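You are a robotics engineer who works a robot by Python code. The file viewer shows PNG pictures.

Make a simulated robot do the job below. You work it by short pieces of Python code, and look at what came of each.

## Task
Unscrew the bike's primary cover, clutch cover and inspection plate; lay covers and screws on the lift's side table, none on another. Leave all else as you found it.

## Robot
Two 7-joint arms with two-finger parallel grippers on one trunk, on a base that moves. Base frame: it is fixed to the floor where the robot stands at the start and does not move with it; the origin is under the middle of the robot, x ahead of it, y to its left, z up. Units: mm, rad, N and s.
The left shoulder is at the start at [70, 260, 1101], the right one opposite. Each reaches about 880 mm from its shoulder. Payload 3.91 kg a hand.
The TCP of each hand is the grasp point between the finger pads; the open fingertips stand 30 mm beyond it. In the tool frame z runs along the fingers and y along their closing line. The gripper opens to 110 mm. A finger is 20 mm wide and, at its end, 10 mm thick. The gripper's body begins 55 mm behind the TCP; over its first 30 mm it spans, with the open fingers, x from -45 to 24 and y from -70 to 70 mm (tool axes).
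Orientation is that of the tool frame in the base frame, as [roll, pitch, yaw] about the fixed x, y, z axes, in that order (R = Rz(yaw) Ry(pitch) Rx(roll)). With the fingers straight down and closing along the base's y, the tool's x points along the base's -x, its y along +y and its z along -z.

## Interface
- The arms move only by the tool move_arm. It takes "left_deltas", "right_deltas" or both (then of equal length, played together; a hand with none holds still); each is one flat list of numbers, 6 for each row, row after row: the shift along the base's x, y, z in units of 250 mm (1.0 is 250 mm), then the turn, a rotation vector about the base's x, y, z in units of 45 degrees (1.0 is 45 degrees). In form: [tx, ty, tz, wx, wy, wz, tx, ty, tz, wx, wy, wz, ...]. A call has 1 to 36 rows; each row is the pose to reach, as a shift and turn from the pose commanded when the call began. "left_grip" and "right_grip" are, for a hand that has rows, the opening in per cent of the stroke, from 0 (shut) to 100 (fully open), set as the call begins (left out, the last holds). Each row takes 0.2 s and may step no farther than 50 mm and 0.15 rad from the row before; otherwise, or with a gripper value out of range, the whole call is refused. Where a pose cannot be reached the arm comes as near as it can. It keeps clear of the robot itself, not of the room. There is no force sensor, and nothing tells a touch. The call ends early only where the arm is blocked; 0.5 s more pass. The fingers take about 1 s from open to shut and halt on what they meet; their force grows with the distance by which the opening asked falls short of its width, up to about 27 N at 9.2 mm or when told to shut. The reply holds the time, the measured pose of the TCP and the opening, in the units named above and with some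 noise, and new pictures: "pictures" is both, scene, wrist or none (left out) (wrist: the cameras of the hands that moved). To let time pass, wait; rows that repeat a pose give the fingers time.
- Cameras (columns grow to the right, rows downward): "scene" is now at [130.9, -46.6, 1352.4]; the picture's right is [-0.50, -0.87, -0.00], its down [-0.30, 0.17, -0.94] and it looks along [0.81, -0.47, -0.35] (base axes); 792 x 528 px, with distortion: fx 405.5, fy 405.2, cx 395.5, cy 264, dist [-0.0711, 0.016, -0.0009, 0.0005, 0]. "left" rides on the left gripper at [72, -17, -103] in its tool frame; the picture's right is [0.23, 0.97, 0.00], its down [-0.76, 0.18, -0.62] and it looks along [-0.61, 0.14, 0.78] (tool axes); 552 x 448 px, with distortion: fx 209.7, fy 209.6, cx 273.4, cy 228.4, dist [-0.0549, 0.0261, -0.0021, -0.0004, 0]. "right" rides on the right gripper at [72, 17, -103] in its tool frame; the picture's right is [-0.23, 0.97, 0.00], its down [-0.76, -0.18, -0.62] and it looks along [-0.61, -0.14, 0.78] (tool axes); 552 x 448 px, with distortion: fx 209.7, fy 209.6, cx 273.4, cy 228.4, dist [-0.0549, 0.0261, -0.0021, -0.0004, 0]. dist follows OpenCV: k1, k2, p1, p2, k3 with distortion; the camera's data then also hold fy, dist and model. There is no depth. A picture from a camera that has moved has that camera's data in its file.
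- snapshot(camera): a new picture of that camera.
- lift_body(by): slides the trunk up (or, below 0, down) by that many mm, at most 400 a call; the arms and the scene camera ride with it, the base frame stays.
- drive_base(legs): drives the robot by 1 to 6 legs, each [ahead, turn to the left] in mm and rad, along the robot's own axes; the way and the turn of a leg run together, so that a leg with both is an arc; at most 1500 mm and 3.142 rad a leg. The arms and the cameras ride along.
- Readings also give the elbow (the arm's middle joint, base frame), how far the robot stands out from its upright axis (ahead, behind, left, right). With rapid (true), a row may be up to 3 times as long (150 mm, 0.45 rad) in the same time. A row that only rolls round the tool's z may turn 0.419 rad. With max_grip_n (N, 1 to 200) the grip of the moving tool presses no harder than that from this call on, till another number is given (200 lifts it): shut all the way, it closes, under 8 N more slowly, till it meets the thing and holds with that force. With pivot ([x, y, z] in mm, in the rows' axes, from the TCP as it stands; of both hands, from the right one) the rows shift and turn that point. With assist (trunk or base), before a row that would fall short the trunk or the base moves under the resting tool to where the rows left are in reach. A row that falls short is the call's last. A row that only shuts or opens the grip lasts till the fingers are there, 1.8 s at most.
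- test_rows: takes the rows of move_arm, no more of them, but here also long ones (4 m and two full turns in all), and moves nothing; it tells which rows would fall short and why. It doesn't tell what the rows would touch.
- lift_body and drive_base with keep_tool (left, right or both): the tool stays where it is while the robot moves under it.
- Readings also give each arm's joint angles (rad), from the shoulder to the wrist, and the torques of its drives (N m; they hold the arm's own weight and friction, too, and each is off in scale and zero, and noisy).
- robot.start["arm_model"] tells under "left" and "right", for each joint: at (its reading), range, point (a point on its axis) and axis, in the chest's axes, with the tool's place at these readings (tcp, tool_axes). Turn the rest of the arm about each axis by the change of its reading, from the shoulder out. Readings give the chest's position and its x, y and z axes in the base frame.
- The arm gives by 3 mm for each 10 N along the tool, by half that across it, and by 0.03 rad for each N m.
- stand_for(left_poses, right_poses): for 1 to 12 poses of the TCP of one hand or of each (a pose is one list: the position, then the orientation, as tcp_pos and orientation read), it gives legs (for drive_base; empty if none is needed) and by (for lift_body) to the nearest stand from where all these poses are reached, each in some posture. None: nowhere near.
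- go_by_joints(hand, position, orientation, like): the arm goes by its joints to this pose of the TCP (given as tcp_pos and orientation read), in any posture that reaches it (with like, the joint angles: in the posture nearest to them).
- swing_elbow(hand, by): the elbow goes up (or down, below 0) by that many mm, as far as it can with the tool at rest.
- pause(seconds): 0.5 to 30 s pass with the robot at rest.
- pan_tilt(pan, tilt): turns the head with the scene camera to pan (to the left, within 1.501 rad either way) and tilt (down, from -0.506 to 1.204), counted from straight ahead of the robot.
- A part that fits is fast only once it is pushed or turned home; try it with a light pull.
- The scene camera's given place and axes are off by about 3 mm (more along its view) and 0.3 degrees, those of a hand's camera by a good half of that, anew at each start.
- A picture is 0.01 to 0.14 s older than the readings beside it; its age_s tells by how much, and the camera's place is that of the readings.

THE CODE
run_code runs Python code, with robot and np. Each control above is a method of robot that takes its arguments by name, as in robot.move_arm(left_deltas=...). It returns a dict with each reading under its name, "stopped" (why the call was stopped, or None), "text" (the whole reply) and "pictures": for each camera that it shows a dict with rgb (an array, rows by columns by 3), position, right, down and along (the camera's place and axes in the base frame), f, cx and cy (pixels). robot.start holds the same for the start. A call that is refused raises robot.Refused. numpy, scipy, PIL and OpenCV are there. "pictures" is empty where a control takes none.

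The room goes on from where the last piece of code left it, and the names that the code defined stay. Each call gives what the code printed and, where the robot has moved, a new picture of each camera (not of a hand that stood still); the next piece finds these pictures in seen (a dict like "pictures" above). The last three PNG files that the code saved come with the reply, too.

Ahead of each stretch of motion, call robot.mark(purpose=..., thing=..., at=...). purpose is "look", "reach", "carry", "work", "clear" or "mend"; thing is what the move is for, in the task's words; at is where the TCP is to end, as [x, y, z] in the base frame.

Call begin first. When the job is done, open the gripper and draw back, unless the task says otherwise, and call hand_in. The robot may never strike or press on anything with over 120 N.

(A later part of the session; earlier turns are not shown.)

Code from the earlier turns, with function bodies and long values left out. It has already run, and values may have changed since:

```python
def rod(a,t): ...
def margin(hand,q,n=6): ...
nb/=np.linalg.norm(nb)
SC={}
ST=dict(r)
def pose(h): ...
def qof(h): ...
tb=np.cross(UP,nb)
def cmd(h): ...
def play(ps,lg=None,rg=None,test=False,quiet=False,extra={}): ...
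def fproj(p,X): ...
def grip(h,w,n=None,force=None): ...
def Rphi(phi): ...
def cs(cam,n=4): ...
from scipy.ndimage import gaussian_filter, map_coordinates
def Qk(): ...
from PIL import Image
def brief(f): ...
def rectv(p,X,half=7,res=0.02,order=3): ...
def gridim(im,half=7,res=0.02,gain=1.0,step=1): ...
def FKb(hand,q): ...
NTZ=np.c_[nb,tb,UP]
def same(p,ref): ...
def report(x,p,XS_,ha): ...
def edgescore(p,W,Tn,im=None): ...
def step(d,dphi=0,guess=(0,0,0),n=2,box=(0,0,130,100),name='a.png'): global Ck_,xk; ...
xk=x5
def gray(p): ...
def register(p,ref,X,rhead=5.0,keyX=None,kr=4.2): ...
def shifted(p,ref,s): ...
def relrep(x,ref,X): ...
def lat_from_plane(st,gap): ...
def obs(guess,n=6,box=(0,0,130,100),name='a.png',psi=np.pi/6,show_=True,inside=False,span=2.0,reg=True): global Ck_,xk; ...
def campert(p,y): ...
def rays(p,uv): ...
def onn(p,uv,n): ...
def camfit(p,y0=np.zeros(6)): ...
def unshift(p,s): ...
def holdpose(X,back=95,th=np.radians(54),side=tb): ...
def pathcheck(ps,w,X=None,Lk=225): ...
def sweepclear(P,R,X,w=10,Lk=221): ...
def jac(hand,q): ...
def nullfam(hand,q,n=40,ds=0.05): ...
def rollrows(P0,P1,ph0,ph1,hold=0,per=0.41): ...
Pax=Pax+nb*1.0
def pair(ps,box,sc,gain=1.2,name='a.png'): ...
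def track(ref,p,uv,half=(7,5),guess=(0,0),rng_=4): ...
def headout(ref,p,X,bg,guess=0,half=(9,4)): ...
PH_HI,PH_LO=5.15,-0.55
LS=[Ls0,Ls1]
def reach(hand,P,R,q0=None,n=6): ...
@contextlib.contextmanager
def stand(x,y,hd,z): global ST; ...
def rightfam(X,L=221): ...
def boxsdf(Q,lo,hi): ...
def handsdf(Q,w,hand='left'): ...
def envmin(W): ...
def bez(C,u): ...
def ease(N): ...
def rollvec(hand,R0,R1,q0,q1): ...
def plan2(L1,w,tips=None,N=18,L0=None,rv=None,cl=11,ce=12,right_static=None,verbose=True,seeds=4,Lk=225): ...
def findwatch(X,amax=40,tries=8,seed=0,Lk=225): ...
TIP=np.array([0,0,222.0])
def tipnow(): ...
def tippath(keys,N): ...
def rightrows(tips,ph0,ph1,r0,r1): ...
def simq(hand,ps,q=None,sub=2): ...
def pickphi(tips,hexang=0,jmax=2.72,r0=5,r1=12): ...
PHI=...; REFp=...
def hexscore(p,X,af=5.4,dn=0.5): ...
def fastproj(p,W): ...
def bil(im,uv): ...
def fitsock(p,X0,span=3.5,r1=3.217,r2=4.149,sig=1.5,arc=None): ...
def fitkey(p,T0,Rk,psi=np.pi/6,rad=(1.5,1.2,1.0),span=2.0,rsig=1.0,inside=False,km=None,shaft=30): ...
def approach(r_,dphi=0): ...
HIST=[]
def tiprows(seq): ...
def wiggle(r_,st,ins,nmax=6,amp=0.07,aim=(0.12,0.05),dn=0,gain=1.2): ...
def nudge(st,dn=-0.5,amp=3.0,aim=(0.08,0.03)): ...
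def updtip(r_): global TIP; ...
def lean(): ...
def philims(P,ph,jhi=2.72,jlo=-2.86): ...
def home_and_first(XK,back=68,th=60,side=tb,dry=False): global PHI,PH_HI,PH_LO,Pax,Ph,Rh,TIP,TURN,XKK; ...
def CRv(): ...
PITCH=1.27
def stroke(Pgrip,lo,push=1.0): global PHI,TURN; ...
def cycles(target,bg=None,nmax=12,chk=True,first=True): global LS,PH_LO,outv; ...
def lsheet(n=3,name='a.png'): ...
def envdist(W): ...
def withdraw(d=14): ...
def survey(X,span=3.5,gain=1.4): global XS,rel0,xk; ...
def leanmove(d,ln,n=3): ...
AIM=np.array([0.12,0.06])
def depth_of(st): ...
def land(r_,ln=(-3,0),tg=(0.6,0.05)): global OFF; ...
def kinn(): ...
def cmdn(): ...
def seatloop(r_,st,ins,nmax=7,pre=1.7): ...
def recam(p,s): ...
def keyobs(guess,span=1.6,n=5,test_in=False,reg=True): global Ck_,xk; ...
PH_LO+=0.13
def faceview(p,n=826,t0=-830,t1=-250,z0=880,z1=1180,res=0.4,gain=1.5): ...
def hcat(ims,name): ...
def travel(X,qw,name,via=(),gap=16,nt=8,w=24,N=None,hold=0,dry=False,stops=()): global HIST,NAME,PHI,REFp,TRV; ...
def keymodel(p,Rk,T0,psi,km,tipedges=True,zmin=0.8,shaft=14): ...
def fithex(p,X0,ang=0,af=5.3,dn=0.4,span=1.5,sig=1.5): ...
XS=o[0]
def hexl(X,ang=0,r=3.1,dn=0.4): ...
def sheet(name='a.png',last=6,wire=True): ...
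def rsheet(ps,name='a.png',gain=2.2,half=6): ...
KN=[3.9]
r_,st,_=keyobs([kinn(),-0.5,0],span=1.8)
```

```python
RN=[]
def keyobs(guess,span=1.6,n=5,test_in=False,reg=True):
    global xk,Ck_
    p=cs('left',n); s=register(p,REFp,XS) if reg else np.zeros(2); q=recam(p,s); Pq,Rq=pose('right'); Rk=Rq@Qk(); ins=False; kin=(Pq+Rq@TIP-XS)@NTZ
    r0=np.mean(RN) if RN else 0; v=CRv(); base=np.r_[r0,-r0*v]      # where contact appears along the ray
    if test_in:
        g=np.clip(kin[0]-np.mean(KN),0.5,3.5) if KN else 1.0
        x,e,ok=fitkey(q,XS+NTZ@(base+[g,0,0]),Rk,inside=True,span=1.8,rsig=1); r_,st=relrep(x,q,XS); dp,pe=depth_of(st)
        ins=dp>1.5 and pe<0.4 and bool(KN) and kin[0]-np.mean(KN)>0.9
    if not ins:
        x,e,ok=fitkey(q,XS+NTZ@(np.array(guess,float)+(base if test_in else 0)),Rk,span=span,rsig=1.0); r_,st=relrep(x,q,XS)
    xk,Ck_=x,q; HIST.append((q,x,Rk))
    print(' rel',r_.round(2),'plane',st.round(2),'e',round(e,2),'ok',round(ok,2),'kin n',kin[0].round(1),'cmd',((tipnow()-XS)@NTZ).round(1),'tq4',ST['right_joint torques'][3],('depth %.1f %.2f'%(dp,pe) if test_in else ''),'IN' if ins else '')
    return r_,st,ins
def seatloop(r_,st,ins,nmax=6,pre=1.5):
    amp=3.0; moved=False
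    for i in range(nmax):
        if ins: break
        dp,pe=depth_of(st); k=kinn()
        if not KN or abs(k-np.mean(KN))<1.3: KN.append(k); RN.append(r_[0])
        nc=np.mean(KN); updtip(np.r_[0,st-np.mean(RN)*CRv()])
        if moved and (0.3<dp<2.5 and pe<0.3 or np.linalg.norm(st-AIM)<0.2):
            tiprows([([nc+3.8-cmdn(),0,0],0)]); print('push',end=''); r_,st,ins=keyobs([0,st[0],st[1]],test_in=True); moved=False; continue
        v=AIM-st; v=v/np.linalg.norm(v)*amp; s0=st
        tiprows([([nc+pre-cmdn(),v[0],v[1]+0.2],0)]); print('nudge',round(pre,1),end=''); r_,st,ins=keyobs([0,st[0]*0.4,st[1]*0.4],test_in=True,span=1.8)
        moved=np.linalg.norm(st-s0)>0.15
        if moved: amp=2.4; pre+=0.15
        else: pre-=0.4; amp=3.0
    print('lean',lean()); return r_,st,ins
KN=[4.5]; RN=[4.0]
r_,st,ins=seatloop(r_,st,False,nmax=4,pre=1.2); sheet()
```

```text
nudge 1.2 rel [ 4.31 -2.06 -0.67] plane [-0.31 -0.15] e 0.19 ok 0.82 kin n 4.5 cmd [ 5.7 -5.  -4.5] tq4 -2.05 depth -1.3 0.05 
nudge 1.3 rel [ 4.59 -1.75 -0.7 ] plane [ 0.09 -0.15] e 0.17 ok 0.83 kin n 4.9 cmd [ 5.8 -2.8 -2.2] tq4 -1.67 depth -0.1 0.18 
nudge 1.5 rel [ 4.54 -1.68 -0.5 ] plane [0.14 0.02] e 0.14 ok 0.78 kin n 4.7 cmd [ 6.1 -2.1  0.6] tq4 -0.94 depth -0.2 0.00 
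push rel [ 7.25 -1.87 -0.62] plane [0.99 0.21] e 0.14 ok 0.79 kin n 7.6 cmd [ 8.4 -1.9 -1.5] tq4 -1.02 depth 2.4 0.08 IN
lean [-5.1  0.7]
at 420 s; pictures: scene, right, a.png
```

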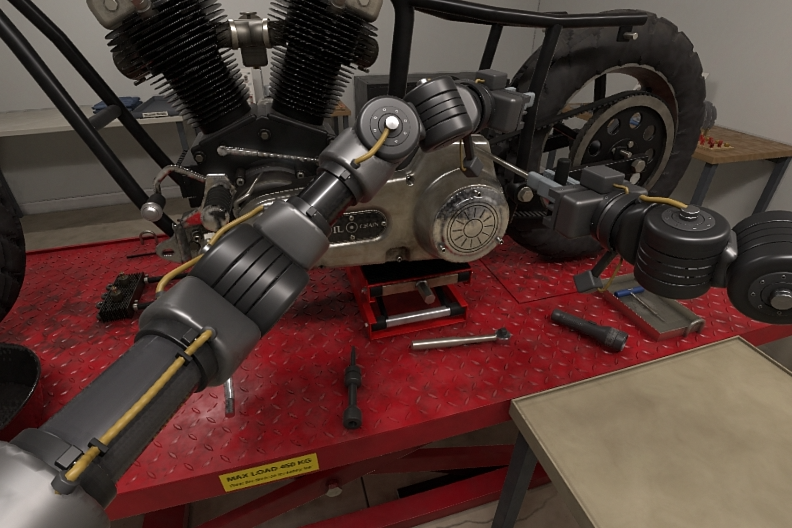

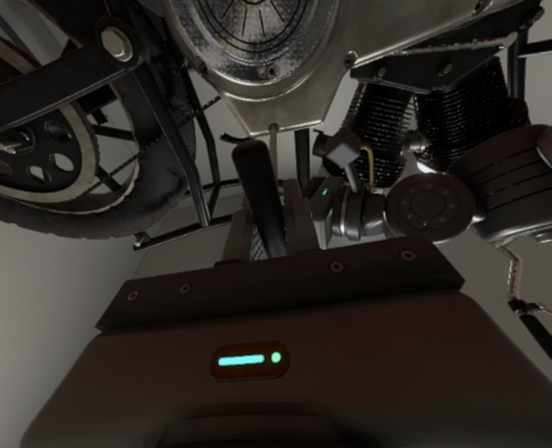

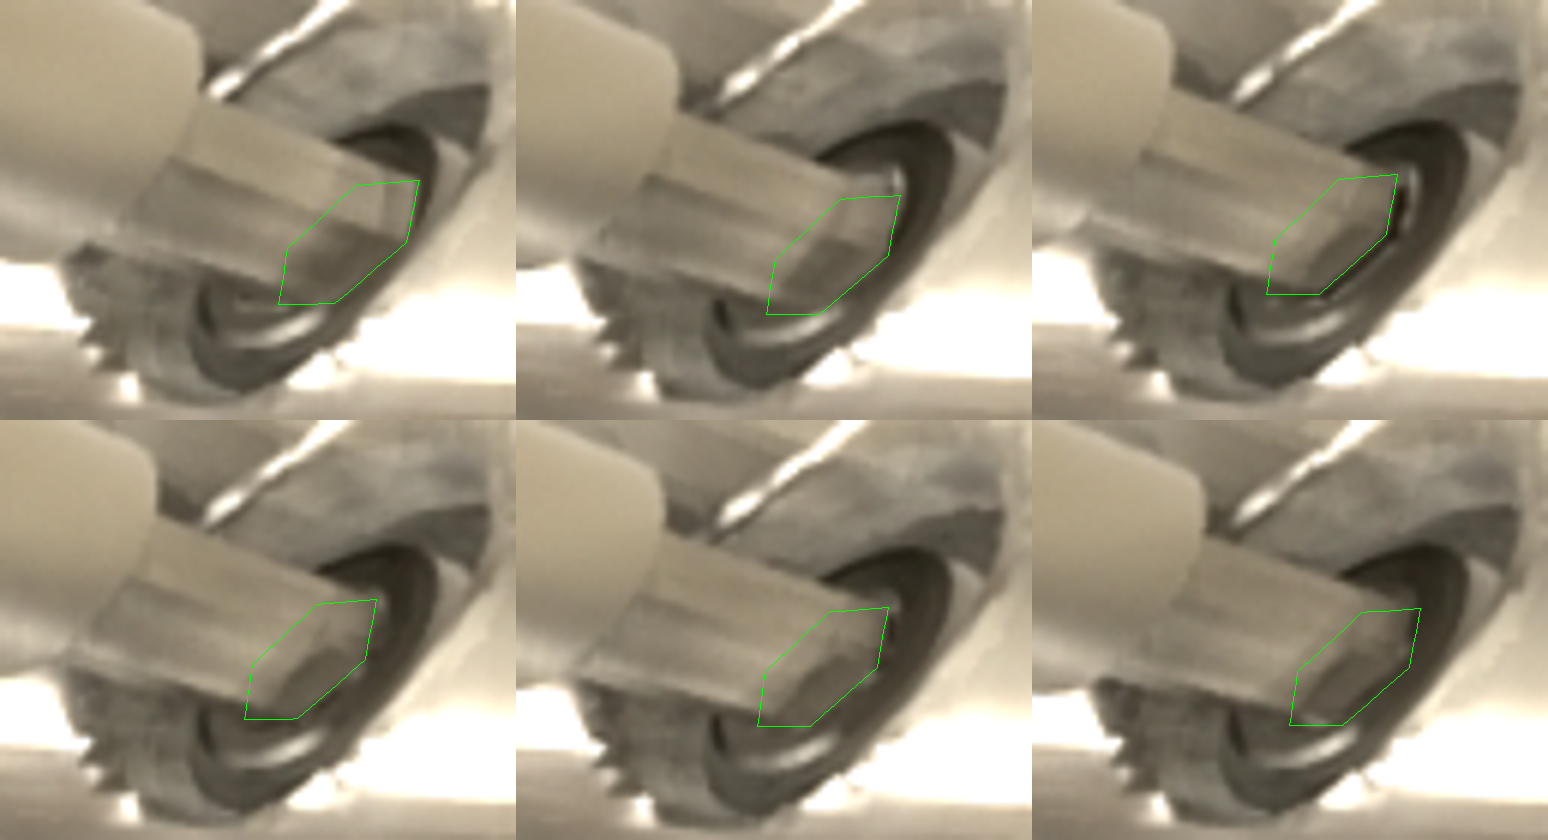

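```python
K_='toprear'; XK=SC[K_]+nb*((XS-SC[K_])@nb+np.mean(KN))
ok=home_and_first(XK,back=70); print(ok,TURN,ST['right_elbow'],qof('right'),ST['right_joint torques'])
```

```text
limits [4.216974026258009, (0.6, array([ 286., -894., 1108.])), -2.3859282364302583, (-0.62, array([ 315., -615., 1374.]))]
{'key': np.float64(6.8), 'env': np.float64(16.3), 'hand': np.float64(24.9), 'step': 29, 'rstep': 0.119}
sweep 22.0 env (16.3, 'derby') left q [ 1.49  0.29 -1.26  1.29 -0.18 -0.44 -0.17]
every row is in reach
 rel [ 9.12 -1.89 -0.81] plane [1.63 0.25] e 0.14 ok 0.97 kin n 10.5 cmd [10.9 -1.2 -3.6] tq4 -2.11 depth 3.9 0.23 IN
depth 3.85
True 0.8542488482686954 [283.5, -786.7, 1333.4] [ 2.316  0.283 -2.566  1.915  0.302 -0.841 -3.025] [22.46, 0.63, 6.0, -7.06, 1.79, -1.08, 0.07]
at 425 s; pictures: scene, right, left
```

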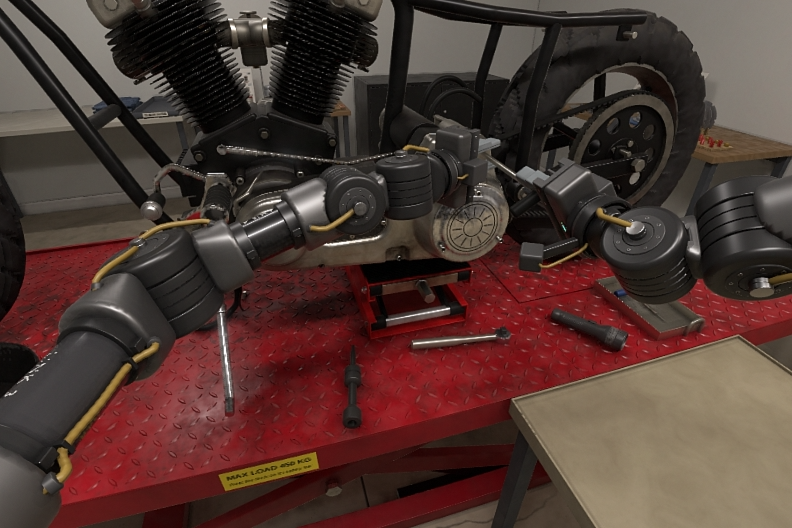

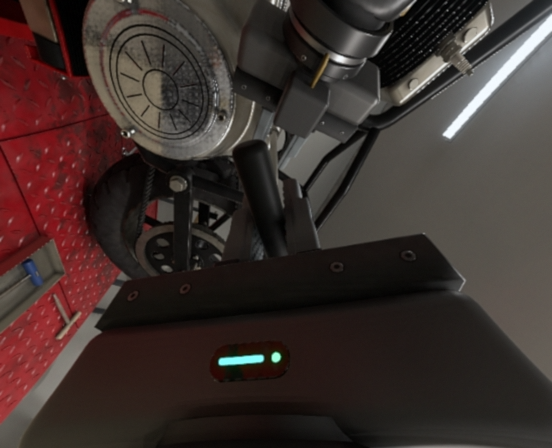

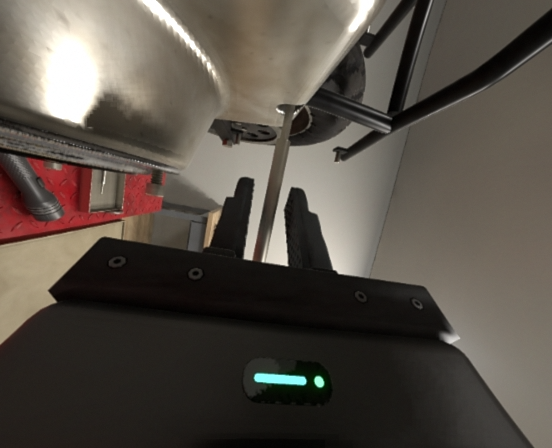

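```python
def philims(P,ph,jhi=2.72,jlo=-2.76):
    q0=simq('right',[(P,Rphi(ph))],sub=6)[-1]; out=[]
    for sg,lim in((1,jhi),(-1,jlo)):
        phs=ph+sg*np.arange(0,7,0.1); Q=simq('right',[(P,Rphi(a)) for a in phs],q0,sub=1)
        i=int(np.argmax(sg*Q[:,6]>=sg*lim)); out.append(float(phs[i])); out.append((round(float(margin('right',Q[i])),2),FKb('right',Q[i])[2][3].round()))
    out[2]=max(out[2],out[0]-5.7); return out
def stroke(Pgrip,lo,push=1.0):
    global PHI,TURN
    hi=min(PH_HI,PHI+2*np.pi-0.25)
    r=play({'right':[(Pgrip,Rphi(PHI))]*3+rollrows(Pgrip,Pgrip,PHI,hi)},rg=110,quiet=True); old=PHI; PHI=hi
    if r['stopped']: return False
    ez=ST['right_elbow'][2]; j=qof('right')[6]; P1=Pgrip+nb*push
    r=play({'right':[(Pgrip,Rphi(PHI))]*4+[(P1,Rphi(PHI))]+rollrows(P1,P1,PHI,lo)},rg=0,quiet=True); PHI=lo; TURN+=1+(old-lo)/(2*np.pi)
    print('t',ST['time'],'turns',round(TURN,2),'elbow',round(ez),round(ST['right_elbow'][2]),'w',ST['right_gripper_width'],ST['left_gripper_width'],'j7',j,qof('right')[6],'mg',round(margin('right',qof('right')),2),'lag',((cmd('right')[0]-pose('right')[0])@NTZ).round(1),end=' ')
    return not r['stopped']
def cycles(target,bg=None,nmax=12,chk=True,first=True,feat=0,half=(9,4)):
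    global PH_LO,LS,outv
    if first: grip('left',0,force=4); LS=[cs('left',4)]; outv=0
    for i in range(nmax):
        if TURN>target-0.12: break
        if qof('right')[6]<-2.9: PH_LO=max(PH_LO,PHI+0.08)
        lo=max(PH_LO,PHI+2*np.pi*(1-(target-TURN))); t_0=TURN
        if lo>PH_HI-0.3: lo=PH_HI-0.3
        if not stroke(Pax-nb*(1.0+TURN*PITCH),lo): return False
        LS.append(cs('left',4))
        if bg is not None:
            o=headout(LS[-2],LS[-1],XKK-nb*(t_0*PITCH+feat),bg,(TURN-t_0)*PITCH*0.7,half=half); outv+=o[0]; print('head +%.2f'%o[0],np.round(o[1:],2))
            if chk and o[0]<0.45*(TURN-t_0)*PITCH: print('NOT ADVANCING'); return False
        else: print()
        if abs(ST['right_gripper_width']-16)>1.5: print('grip odd'); return False
    return True
PH_LO=-1.35
ok=cycles(14,bg=np.array([262.,100.]),nmax=4,feat=25,half=(11,5)); print(ok); lsheet()
```

```text
left t 427.5 pos [ 823.9 -626.8 1139.6] err [ 1.7 -0.2 -2.3] rot err [ 0.003 -0.002 -0.001] w 8.2 q [ 1.5   0.29 -1.28  1.28 -0.18 -0.43 -0.16]
t 436.6 turns 1.69 elbow 997 1257 w 15.8 8.5 j7 2.08 -2.229 mg 0.4 lag [ 0.4 -1.9 -0.4] head +0.22 [0.09 0.01]
NOT ADVANCING
False
at 437 s; pictures: scene, right, left, a.png
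```

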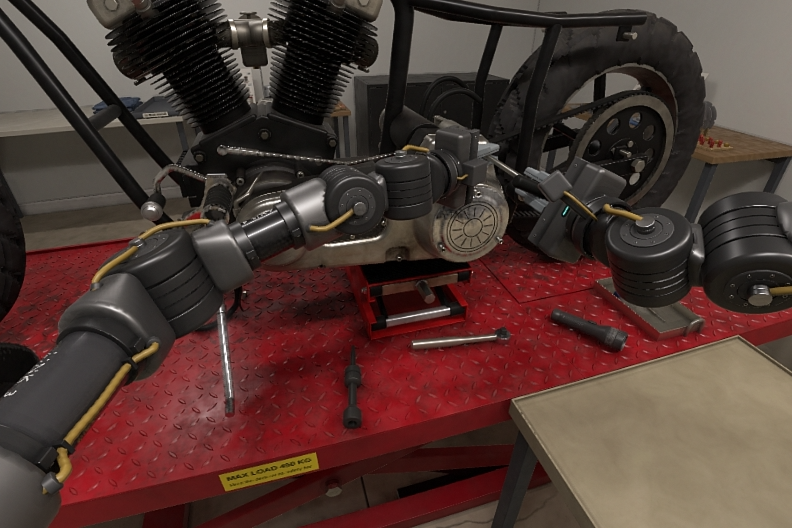

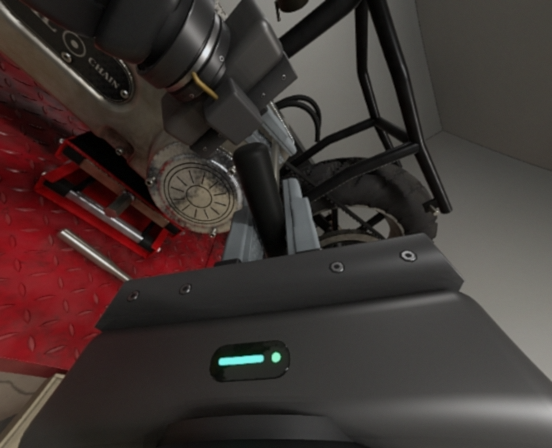

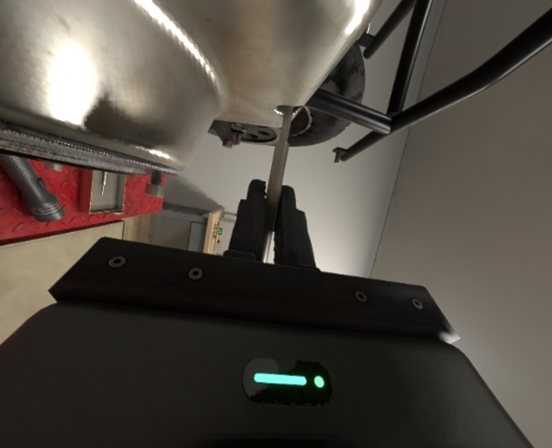

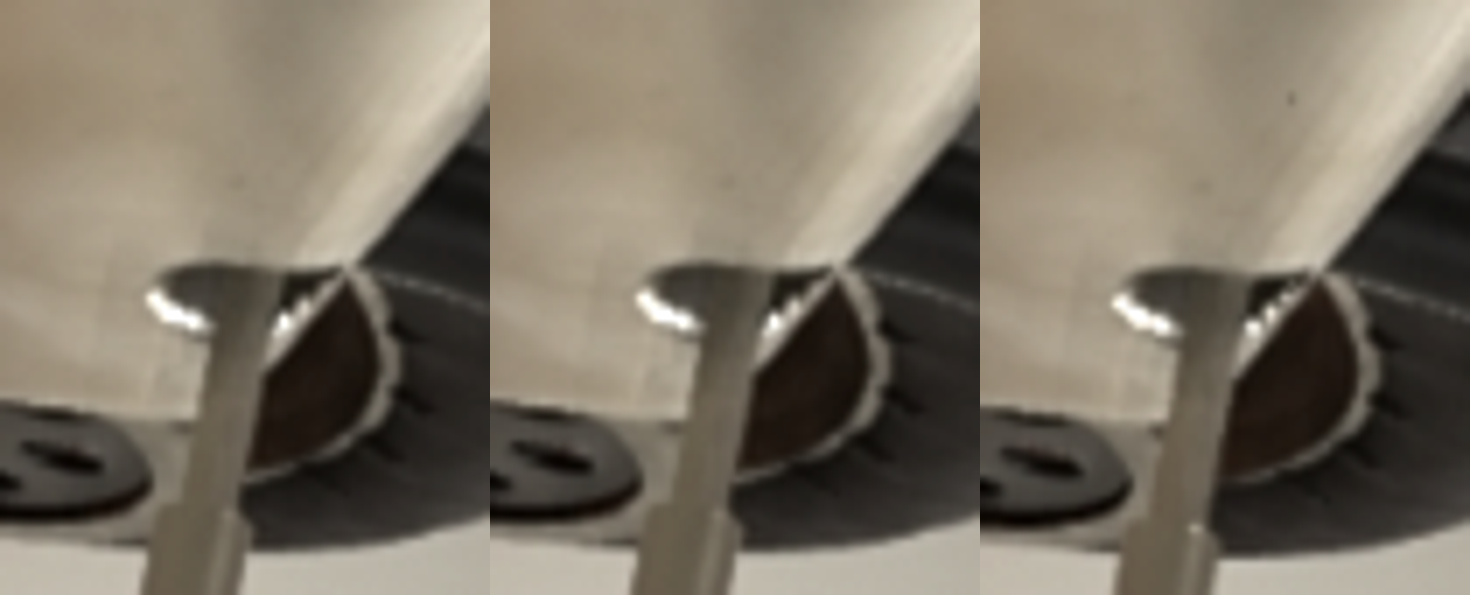

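```python
def shoulder(p,guess,bg,w=3.0):
    ref=LS[0]; sb,_=track(ref,p,bg,half=(14,10)); im=gaussian_filter(p['rgb'].astype(np.float32)/255,(0.4,0.4,0))
    C=np.array(ref['position']); e=np.cross(nb,XKK-C); e/=np.linalg.norm(e)
    # find the shaft's middle from its two edges
    b=np.arange(guess+4,guess+14,1.0); o=np.arange(-8,8.01,0.1); pr=bil(im,fastproj(ref,XKK-nb*b[:,None,None]+e*o[None,:,None])+sb).mean(0); g=np.linalg.norm(np.gradient(pr,axis=0),axis=1)
    c=max(np.arange(-3,3.01,0.1),key=lambda c:np.interp(c-4.3,o,g)+np.interp(c+4.3,o,g))
    b=np.arange(guess-w-1,guess+w+1,0.05); s=0
    for off,wt in((-3.7,1),(3.7,1),(-3.3,0.7),(3.3,0.7)):
        pr=bil(im,fastproj(ref,XKK-nb*b[:,None]+e*(c+off))+sb); s=s+wt*np.linalg.norm(pr[20:]-pr[:-20],axis=1)
    bb=b[10:-10]; s=s*np.exp(-0.5*((bb-guess)/w)**2); return float(bb[s.argmax()])
def cycles(target,bg,nmax=12,chk=True,first=True):
    global PH_LO,LS,SH
    if first: grip('left',0,force=4); LS=[cs('left',4)]; SH=[shoulder(LS[0],24.4+TURN*PITCH,bg,w=4)]; print('shoulder',round(SH[0],2))
    for i in range(nmax):
        if TURN>target-0.12: break
        if qof('right')[6]<-2.9: PH_LO=max(PH_LO,PHI+0.08)
        lo=max(PH_LO,PHI+2*np.pi*(1-(target-TURN))); t_0=TURN
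        if lo>PH_HI-0.3: lo=PH_HI-0.3
        if not stroke(Pax-nb*(1.0+TURN*PITCH),lo): return False
        LS.append(cs('left',4)); SH.append(shoulder(LS[-1],SH[-1]+0.7,bg,w=2)); print('shoulder %.2f (%+.2f)'%(SH[-1],SH[-1]-SH[-2]))
        if chk and SH[-1]-SH[-2]<0.4*(TURN-t_0)*PITCH: print('NOT ADVANCING'); return False
        if abs(ST['right_gripper_width']-16)>1.5: print('grip odd'); return False
    return True
BG=np.array([272.,104.])
SH=[shoulder(LS[0],25.5,BG,w=4)]; SH.append(shoulder(LS[1],SH[0]+0.7,BG,w=2)); print(SH)
if SH[1]-SH[0]>0.6:
    PH_LO=-1.6; ok=cycles(14,BG,nmax=6,first=False); print(ok); lsheet()
```

```text
[25.35000000000007, 26.300000000000114]
t 446.3 turns 2.73 elbow 972 1264 w 16.0 8.4 j7 2.578 -2.475 mg 0.38 lag [ 0.4 -0.5 -0.4] shoulder 27.65 (+1.35)
t 455.9 turns 3.73 elbow 964 1266 w 16.0 8.5 j7 2.546 -2.461 mg 0.37 lag [ 1.4 -2.1 -0.4] shoulder 27.75 (+0.10)
NOT ADVANCING
False
at 456 s; pictures: scene, right, a.png
```

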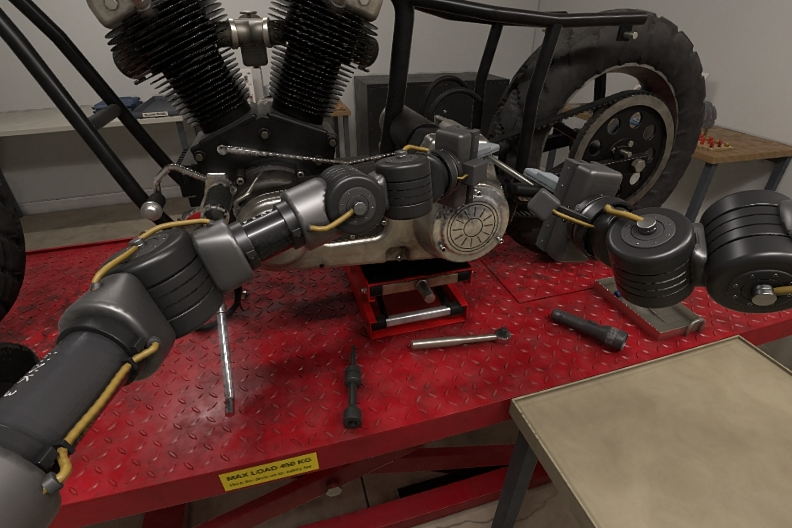

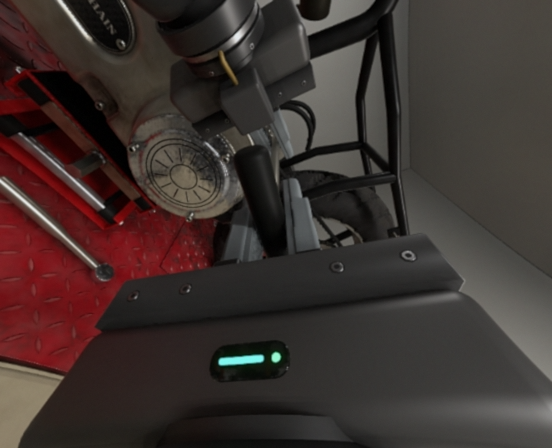

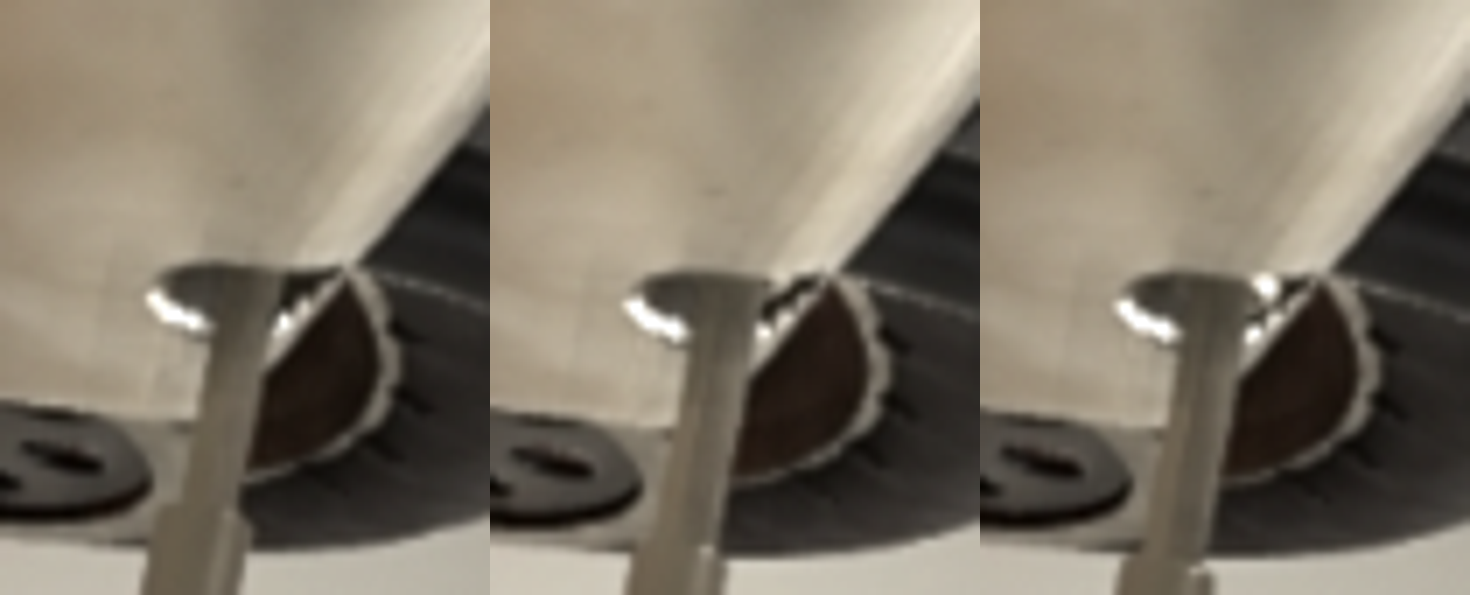

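```python
def shoulder(p,guess,bg,w=3.0):
    ref=LS[0]; sb,_=track(ref,p,bg,half=(14,10)); im=gaussian_filter(p['rgb'].astype(np.float32)/255,(0.4,0.4,0))
    C=np.array(ref['position']); e=np.cross(nb,XKK-C); e/=np.linalg.norm(e)
    b=np.arange(guess+4,guess+14,1.0); o=np.arange(-8,8.01,0.1); pr=bil(im,fastproj(ref,XKK-nb*b[:,None,None]+e*o[None,:,None])+sb).mean(0); g=np.linalg.norm(np.gradient(pr,axis=0),axis=1)
    c=max(np.arange(-3,3.01,0.1),key=lambda c:np.interp(c-4.3,o,g)+np.interp(c+4.3,o,g))
    b=np.arange(guess-w-1.5,guess+w+1.5,0.05); s=0
    line=lambda off:bil(im,fastproj(ref,XKK-nb*b[:,None]+e*(c+off))+sb)
    for sg in(-1,1):
        d=np.linalg.norm(line(sg*3.65)-line(sg*5.3),axis=1)      # small beside the hex, large on the round shaft
        d=d/(d.max()+0.05); s=s+(d[24:]-d[:-24])
    bb=b[12:-12]; s=s*np.exp(-0.5*((bb-guess)/(1.5*w))**2); return float(bb[s.argmax()])
SH=[shoulder(LS[0],25.5,BG,w=4)]
for p in LS[1:]: SH.append(shoulder(p,SH[-1]+0.7,BG,w=2))
print(np.round(SH,2))
if SH[-1]-SH[-2]>0.6:
    ok=cycles(14,BG,nmax=6,first=False); print(ok); lsheet()
```

```text
[28.15 29.85 29.55 29.45]
at 456 s; pictures: none, as the robot has not moved
```

```python
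import inspect
g=globals()
fn=[k for k,v in g.items() if callable(v) and getattr(v,'__module__',None) in (None,'__main__',g.get('__name__')) and hasattr(v,'__code__')]
print([k for k in fn][:60])
lsheet()
```

```text
['crop', 'K', 'Rc', 'ray', 'proj', 'tri', 'onplane', 'onz', 'show', 'cS', 'FK', 'rod', 'IK', 'margin', 'bestIK', 'Rz', 'Rtool', 'snap', 'c4', 'upd', 'pose', 'qof', 'chest', 'toC', 'eul', 'cmd', 'resync', 'path', 'torows', 'rep', 'move', 'play', 'gj', 'rect', 'fproj', 'tile', 'res', 'roll', 'Rgr', 'Rkey', 'planeof', 'line2', 'grip', 'LfromK', 'raydist', 'corr', 'BA', 'cs', 'Rphi', 'keypose', 'watch', 'rollpath', 'around', 'patch', 'patches', 'strip', 'uncorr', 'addobs', 'shift', 'look']
at 456 s; pictures: a.png
```

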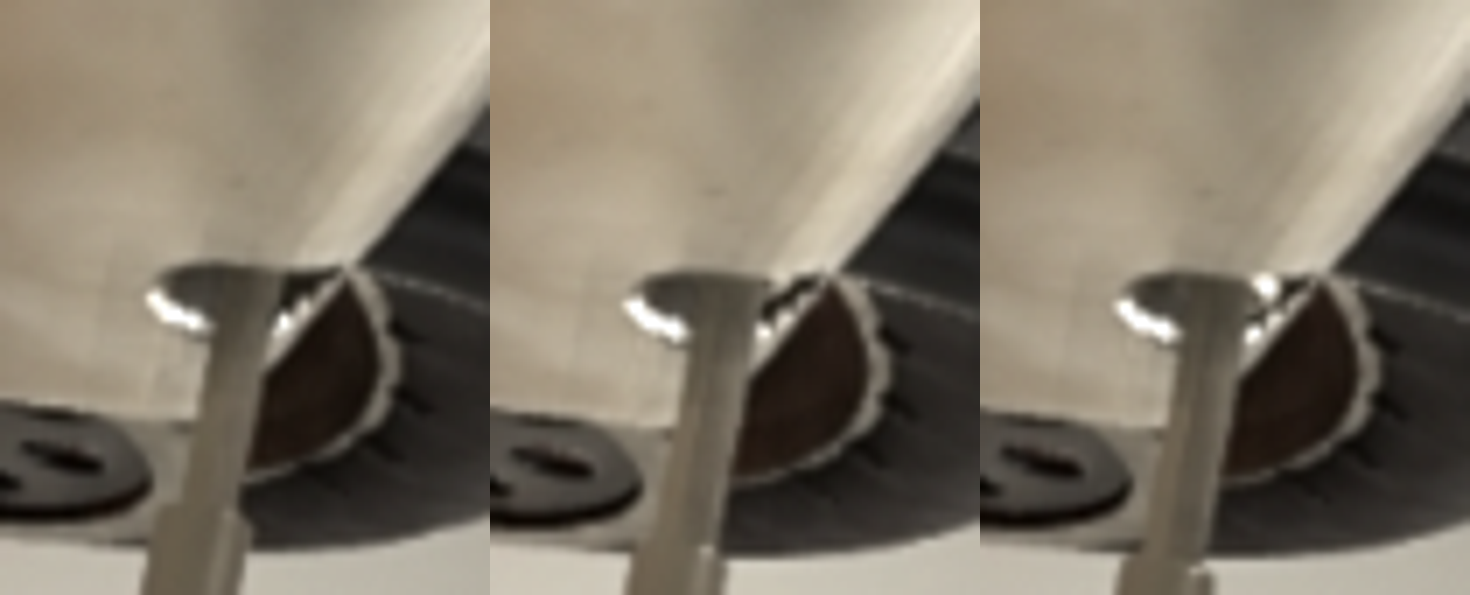

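```python
for c in ('scene','left','right'):
    p=cs(c,3); Image.fromarray(p['rgb']).resize((int(p['rgb'].shape[1]*1.8),int(p['rgb'].shape[0]*1.8)),Image.BICUBIC).save(c+'.png')
print({k:v for k,v in ST.items() if k not in('pictures','text')})
```

```text
{'stopped': None, 'time': 455.9, 'left_tcp_pos': [824.3, -627.1, 1141.7], 'left_orientation': [1.574, 0.002, 0.621], 'left_gripper_width': 8.5, 'left_joint angles': [1.503, 0.293, -1.279, 1.279, -0.182, -0.429, -0.15], 'left_joint torques': [25.12, 0.14, 6.63, 1.87, 1.78, 0.08, -0.07], 'left_elbow': [618.6, -180.8, 1086.5], 'right_tcp_pos': [676.8, -645.7, 1141.5], 'right_orientation': [1.583, -0.168, 1.661], 'right_gripper_width': 16.0, 'right_joint angles': [2.114, 0.478, -2.194, 1.93, 0.091, -0.831, -2.461], 'right_joint torques': [23.93, -1.4, 8.22, -5.32, 2.61, -0.51, 0.01], 'right_elbow': [273.6, -854.4, 1266.3], "right joints allow a turn about the tool's z of": [6.283, -0.698], 'trunk travel left (down, up)': [-612.0, 328.0], 'robot x, y, heading': [83.5, -328.0, -0.389], 'stands out': [830.0, 284.0, 420.0, 489.0], 'chest position': [82.6, -330.9, 1102.4], 'chest axes': [[0.9255, -0.3789, 0.0003], [0.3789, 0.9255, 0.0001], [-0.0003, 0.0, 1.0]], 'head pan, tilt': [0.202, 0.55]}
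at 456 s; pictures: scene.png, left.png, right.png
```

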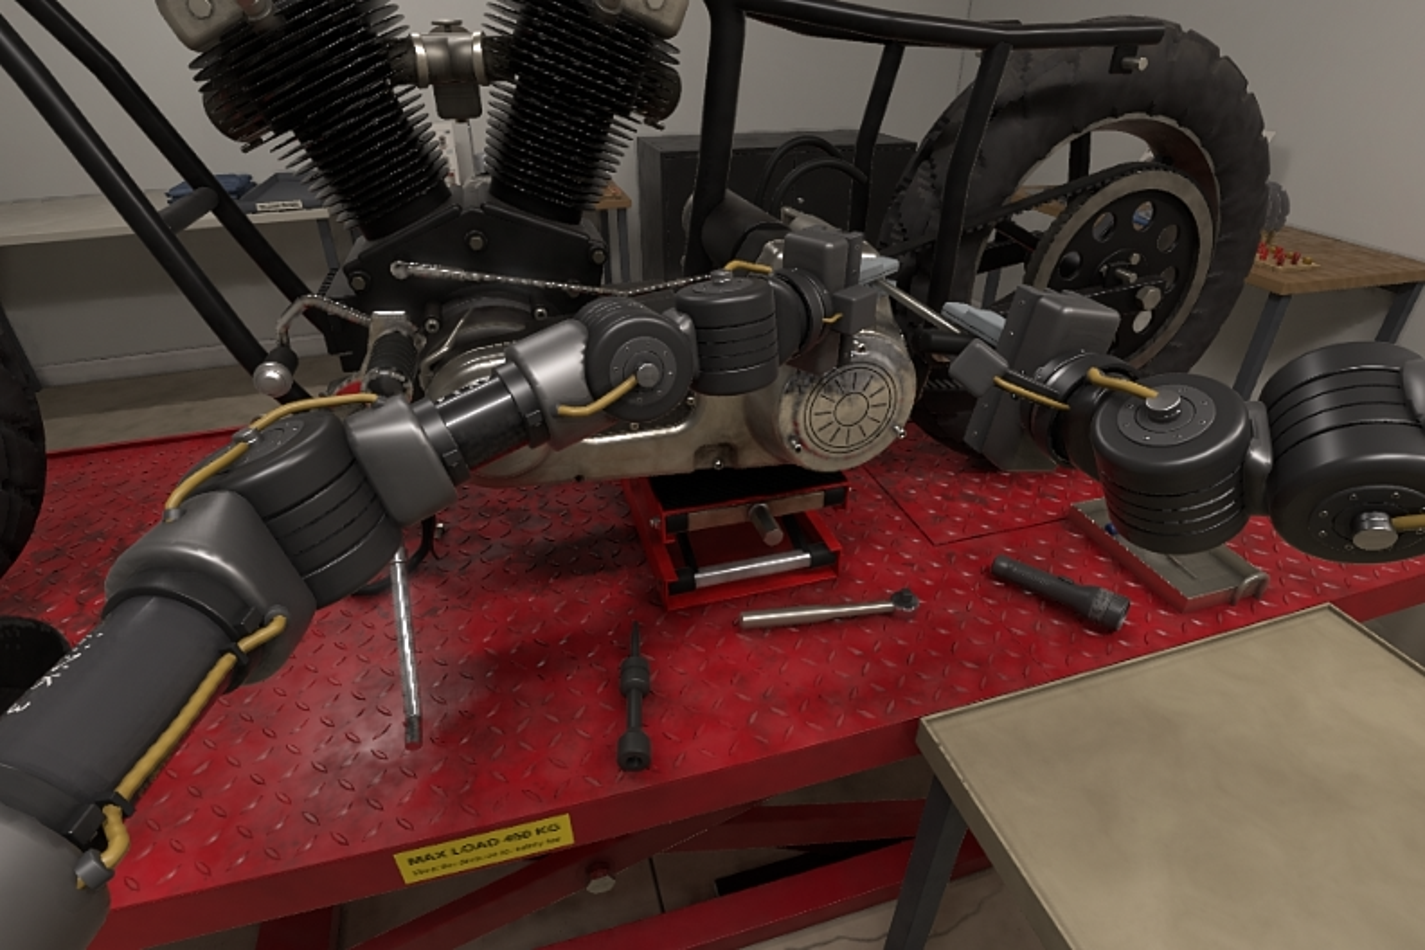

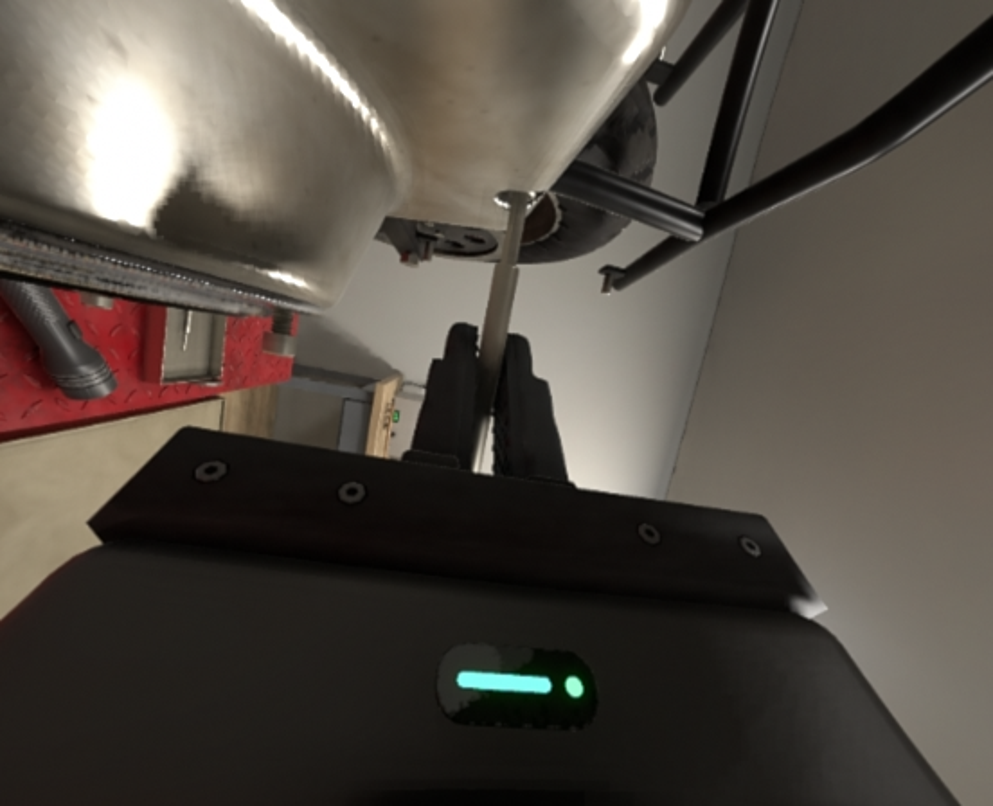

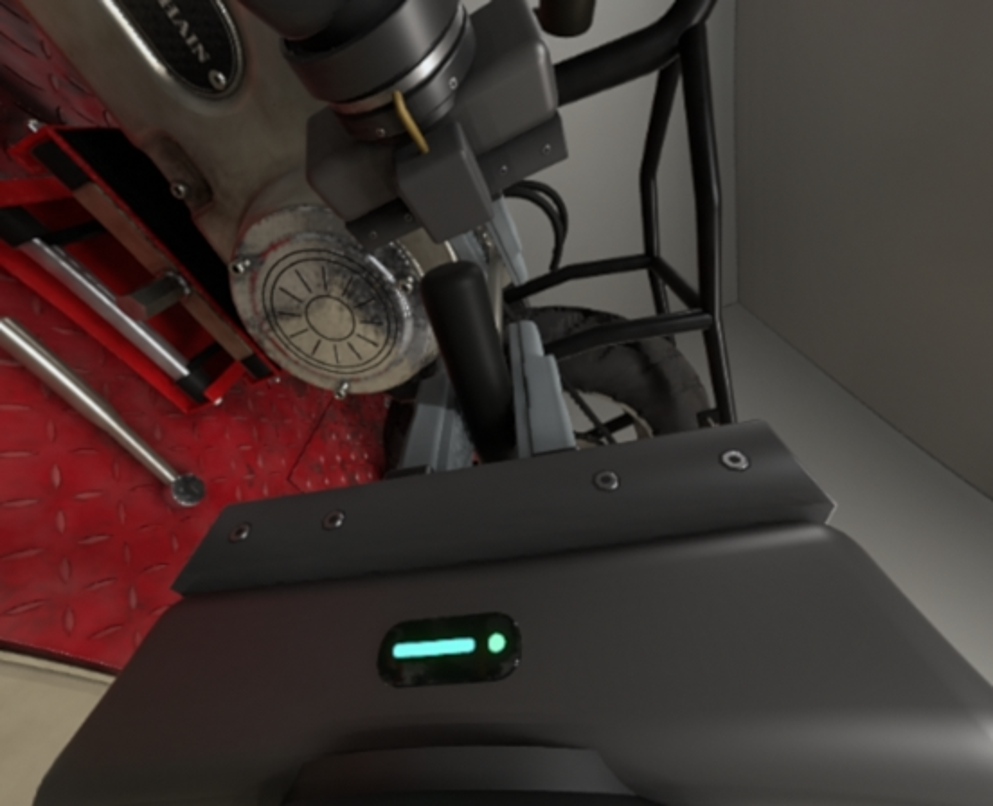

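```python
robot.mark(purpose='work',thing='unscrew primary cover screw (top rear)',at=[float(v) for v in Pax-nb*(1+6.7*PITCH)])
ok=cycles(6.75,(272,104),nmax=3,chk=False,first=False)
u,v=fproj(LS[0],XKK)[0]; pair(LS[-4:],(int(u)-30,int(v)-25,int(u)+30,int(v)+75),6)
print(ok,TURN,PHI)
```

```text
t 466.2 turns 4.73 elbow 966 1264 w 16.1 8.5 j7 2.564 -2.466 mg 0.37 lag [ 2.7 -0.2 -1.2] shoulder 30.40 (+0.95)
t 476.0 turns 5.73 elbow 973 1267 w 15.9 8.4 j7 2.606 -2.464 mg 0.35 lag [ 1.8 -1.4  0.1] shoulder 31.70 (+1.30)
t 485.8 turns 6.73 elbow 977 1274 w 16.2 8.5 j7 2.635 -2.461 mg 0.34 lag [ 2.5 -1.1 -0.6] shoulder 33.05 (+1.35)
True 6.729164484525324 -1.6
at 486 s; pictures: scene, right, a.png
```

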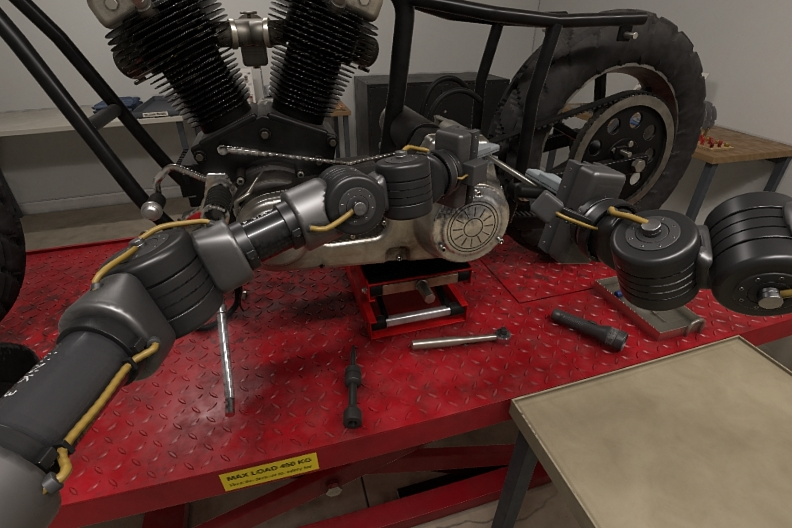

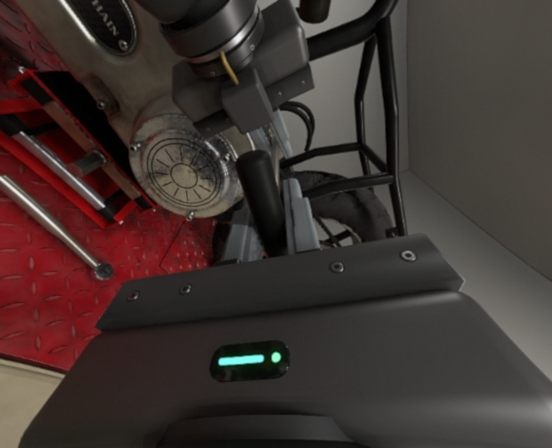

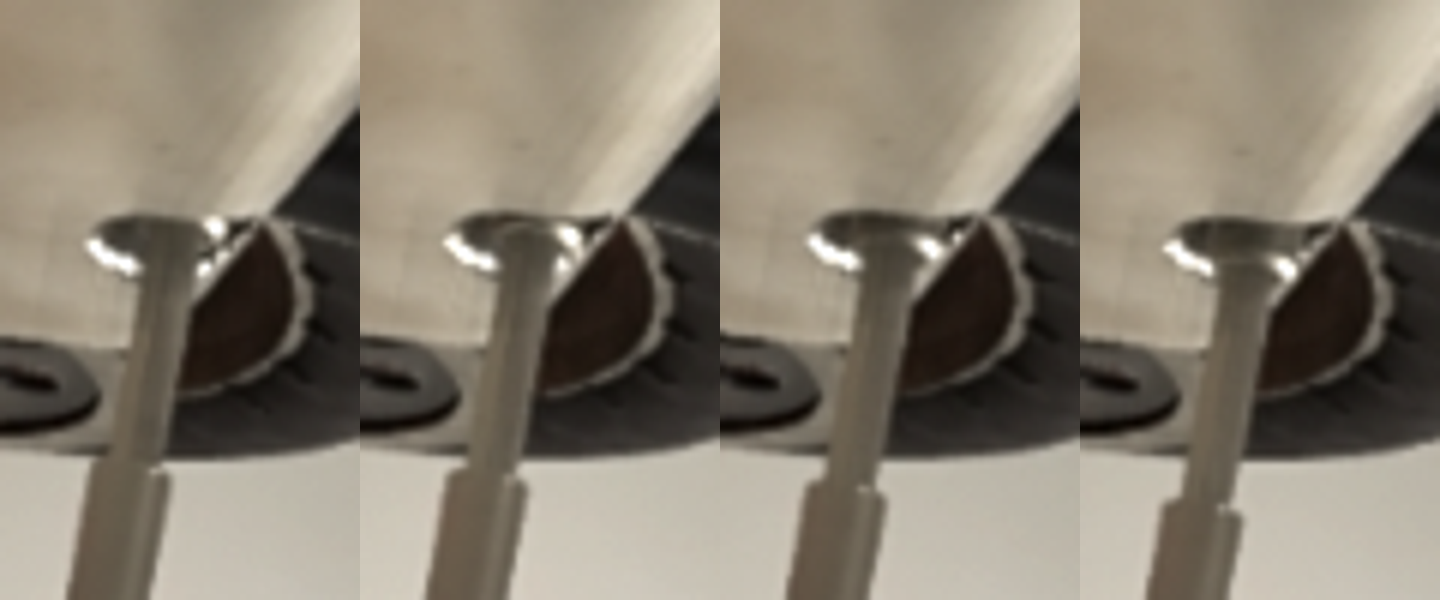

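```python
robot.mark(purpose='work',thing='unscrew primary cover screw (top rear)',at=[float(v) for v in Pax-nb*(1+9.7*PITCH)])
ok=cycles(9.75,(272,104),nmax=3,chk=True,first=False)
u,v=fproj(LS[0],XKK)[0]; pair(LS[-4:],(int(u)-30,int(v)-25,int(u)+30,int(v)+75),6)
print(ok,TURN,PHI)
```

```text
t 495.4 turns 7.73 elbow 984 1258 w 15.9 8.5 j7 2.653 -2.484 mg 0.4 lag [ 2.  -1.  -0.5] shoulder 34.20 (+1.15)
t 504.9 turns 8.73 elbow 977 1263 w 16.2 8.3 j7 2.623 -2.477 mg 0.39 lag [ 1.  -2.5 -1.2] shoulder 34.25 (+0.05)
NOT ADVANCING
False 8.729164484525324 -1.6
at 505 s; pictures: scene, a.png
```

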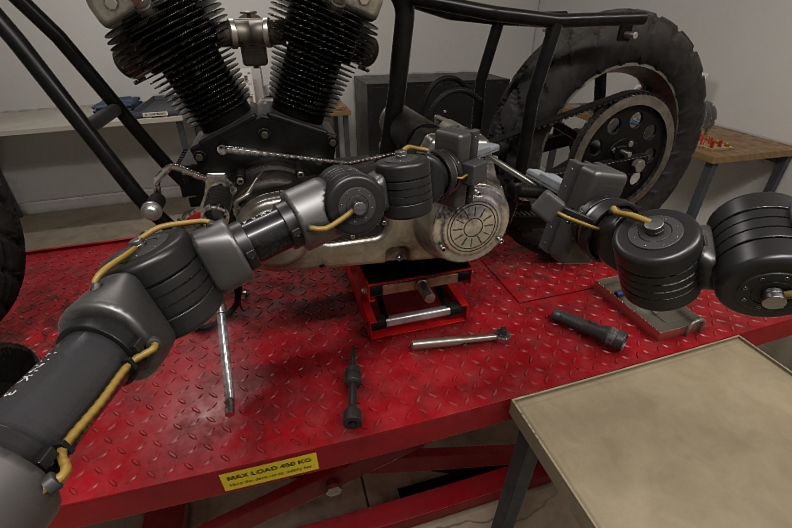

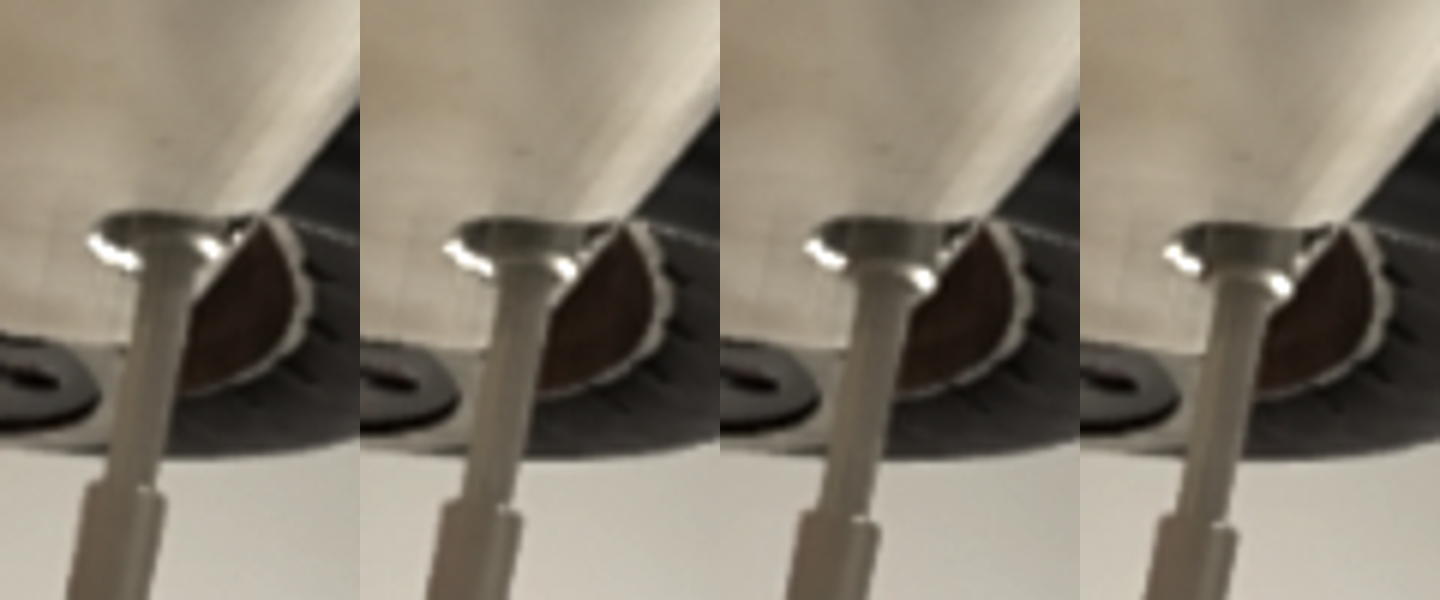

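```python
def cant(deg,dirv,pull=0,n=4,piv=2.0,lg=None,hold=0):
    """turn the key about a point in the socket; the handle goes toward dirv"""
    P,R=cmd('right'); T=P+R@(TIP-[0,0,piv]); ax=np.cross(nb,-np.array(dirv)); ax/=np.linalg.norm(ax); out=[(P,R)]*hold
    for s in np.arange(1,n+1)/n:
        Rn=rod(ax,np.radians(deg)*s)@R; out.append((T-Rn@(TIP-[0,0,piv]),Rn))
    P1,R1=out[-1]; m=int(np.ceil(pull/3.0))
    out+=[(P1-nb*pull*(i+1)/m,R1) for i in range(m)]
    ps={'right':out}
    if lg is not None: ps['left']=[cmd('left')]*len(out)
    return play(ps,lg=lg,quiet=True)
print('lag',((cmd('right')[0]-pose('right')[0])@NTZ).round(1),'cmd tip',((tipnow()-XKK)@NTZ).round(1),'lean',lean())
robot.mark(purpose='work',thing='draw the loose top rear screw out with the key',at=[float(v) for v in cmd('right')[0]-tb*27-nb*8])
D0=cs('left',4)
cant(7,-tb,0,n=4,lg=24,hold=2); D1=cs('left',4)
print('lag',((cmd('right')[0]-pose('right')[0])@NTZ).round(1),'lean',lean(),ST['right_joint torques'])
tiprows([([-2.5,0,0],0),([-5,0,0],0)]); D2=cs('left',4)
print('lag',((cmd('right')[0]-pose('right')[0])@NTZ).round(1),ST['right_joint torques'])
u,v=fproj(LS[0],XKK)[0]; pair([D0,D1,D2],(int(u)-30,int(v)-25,int(u)+30,int(v)+75),7)
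```

```text
lag [ 1.  -2.5 -1.2] cmd tip [-3.5  0.   0. ] lean [-0. -0.]
lag [ 1.6 -0.9 -1.1] lean [-7. -0.] [22.89, -1.49, 8.46, -4.82, 2.73, -0.99, -0.02]
lag [-0.6 -2.1  0.2] [22.16, -1.07, 8.27, -3.4, 2.69, -0.72, 0.02]
at 510 s; pictures: scene, right, left, a.png
```

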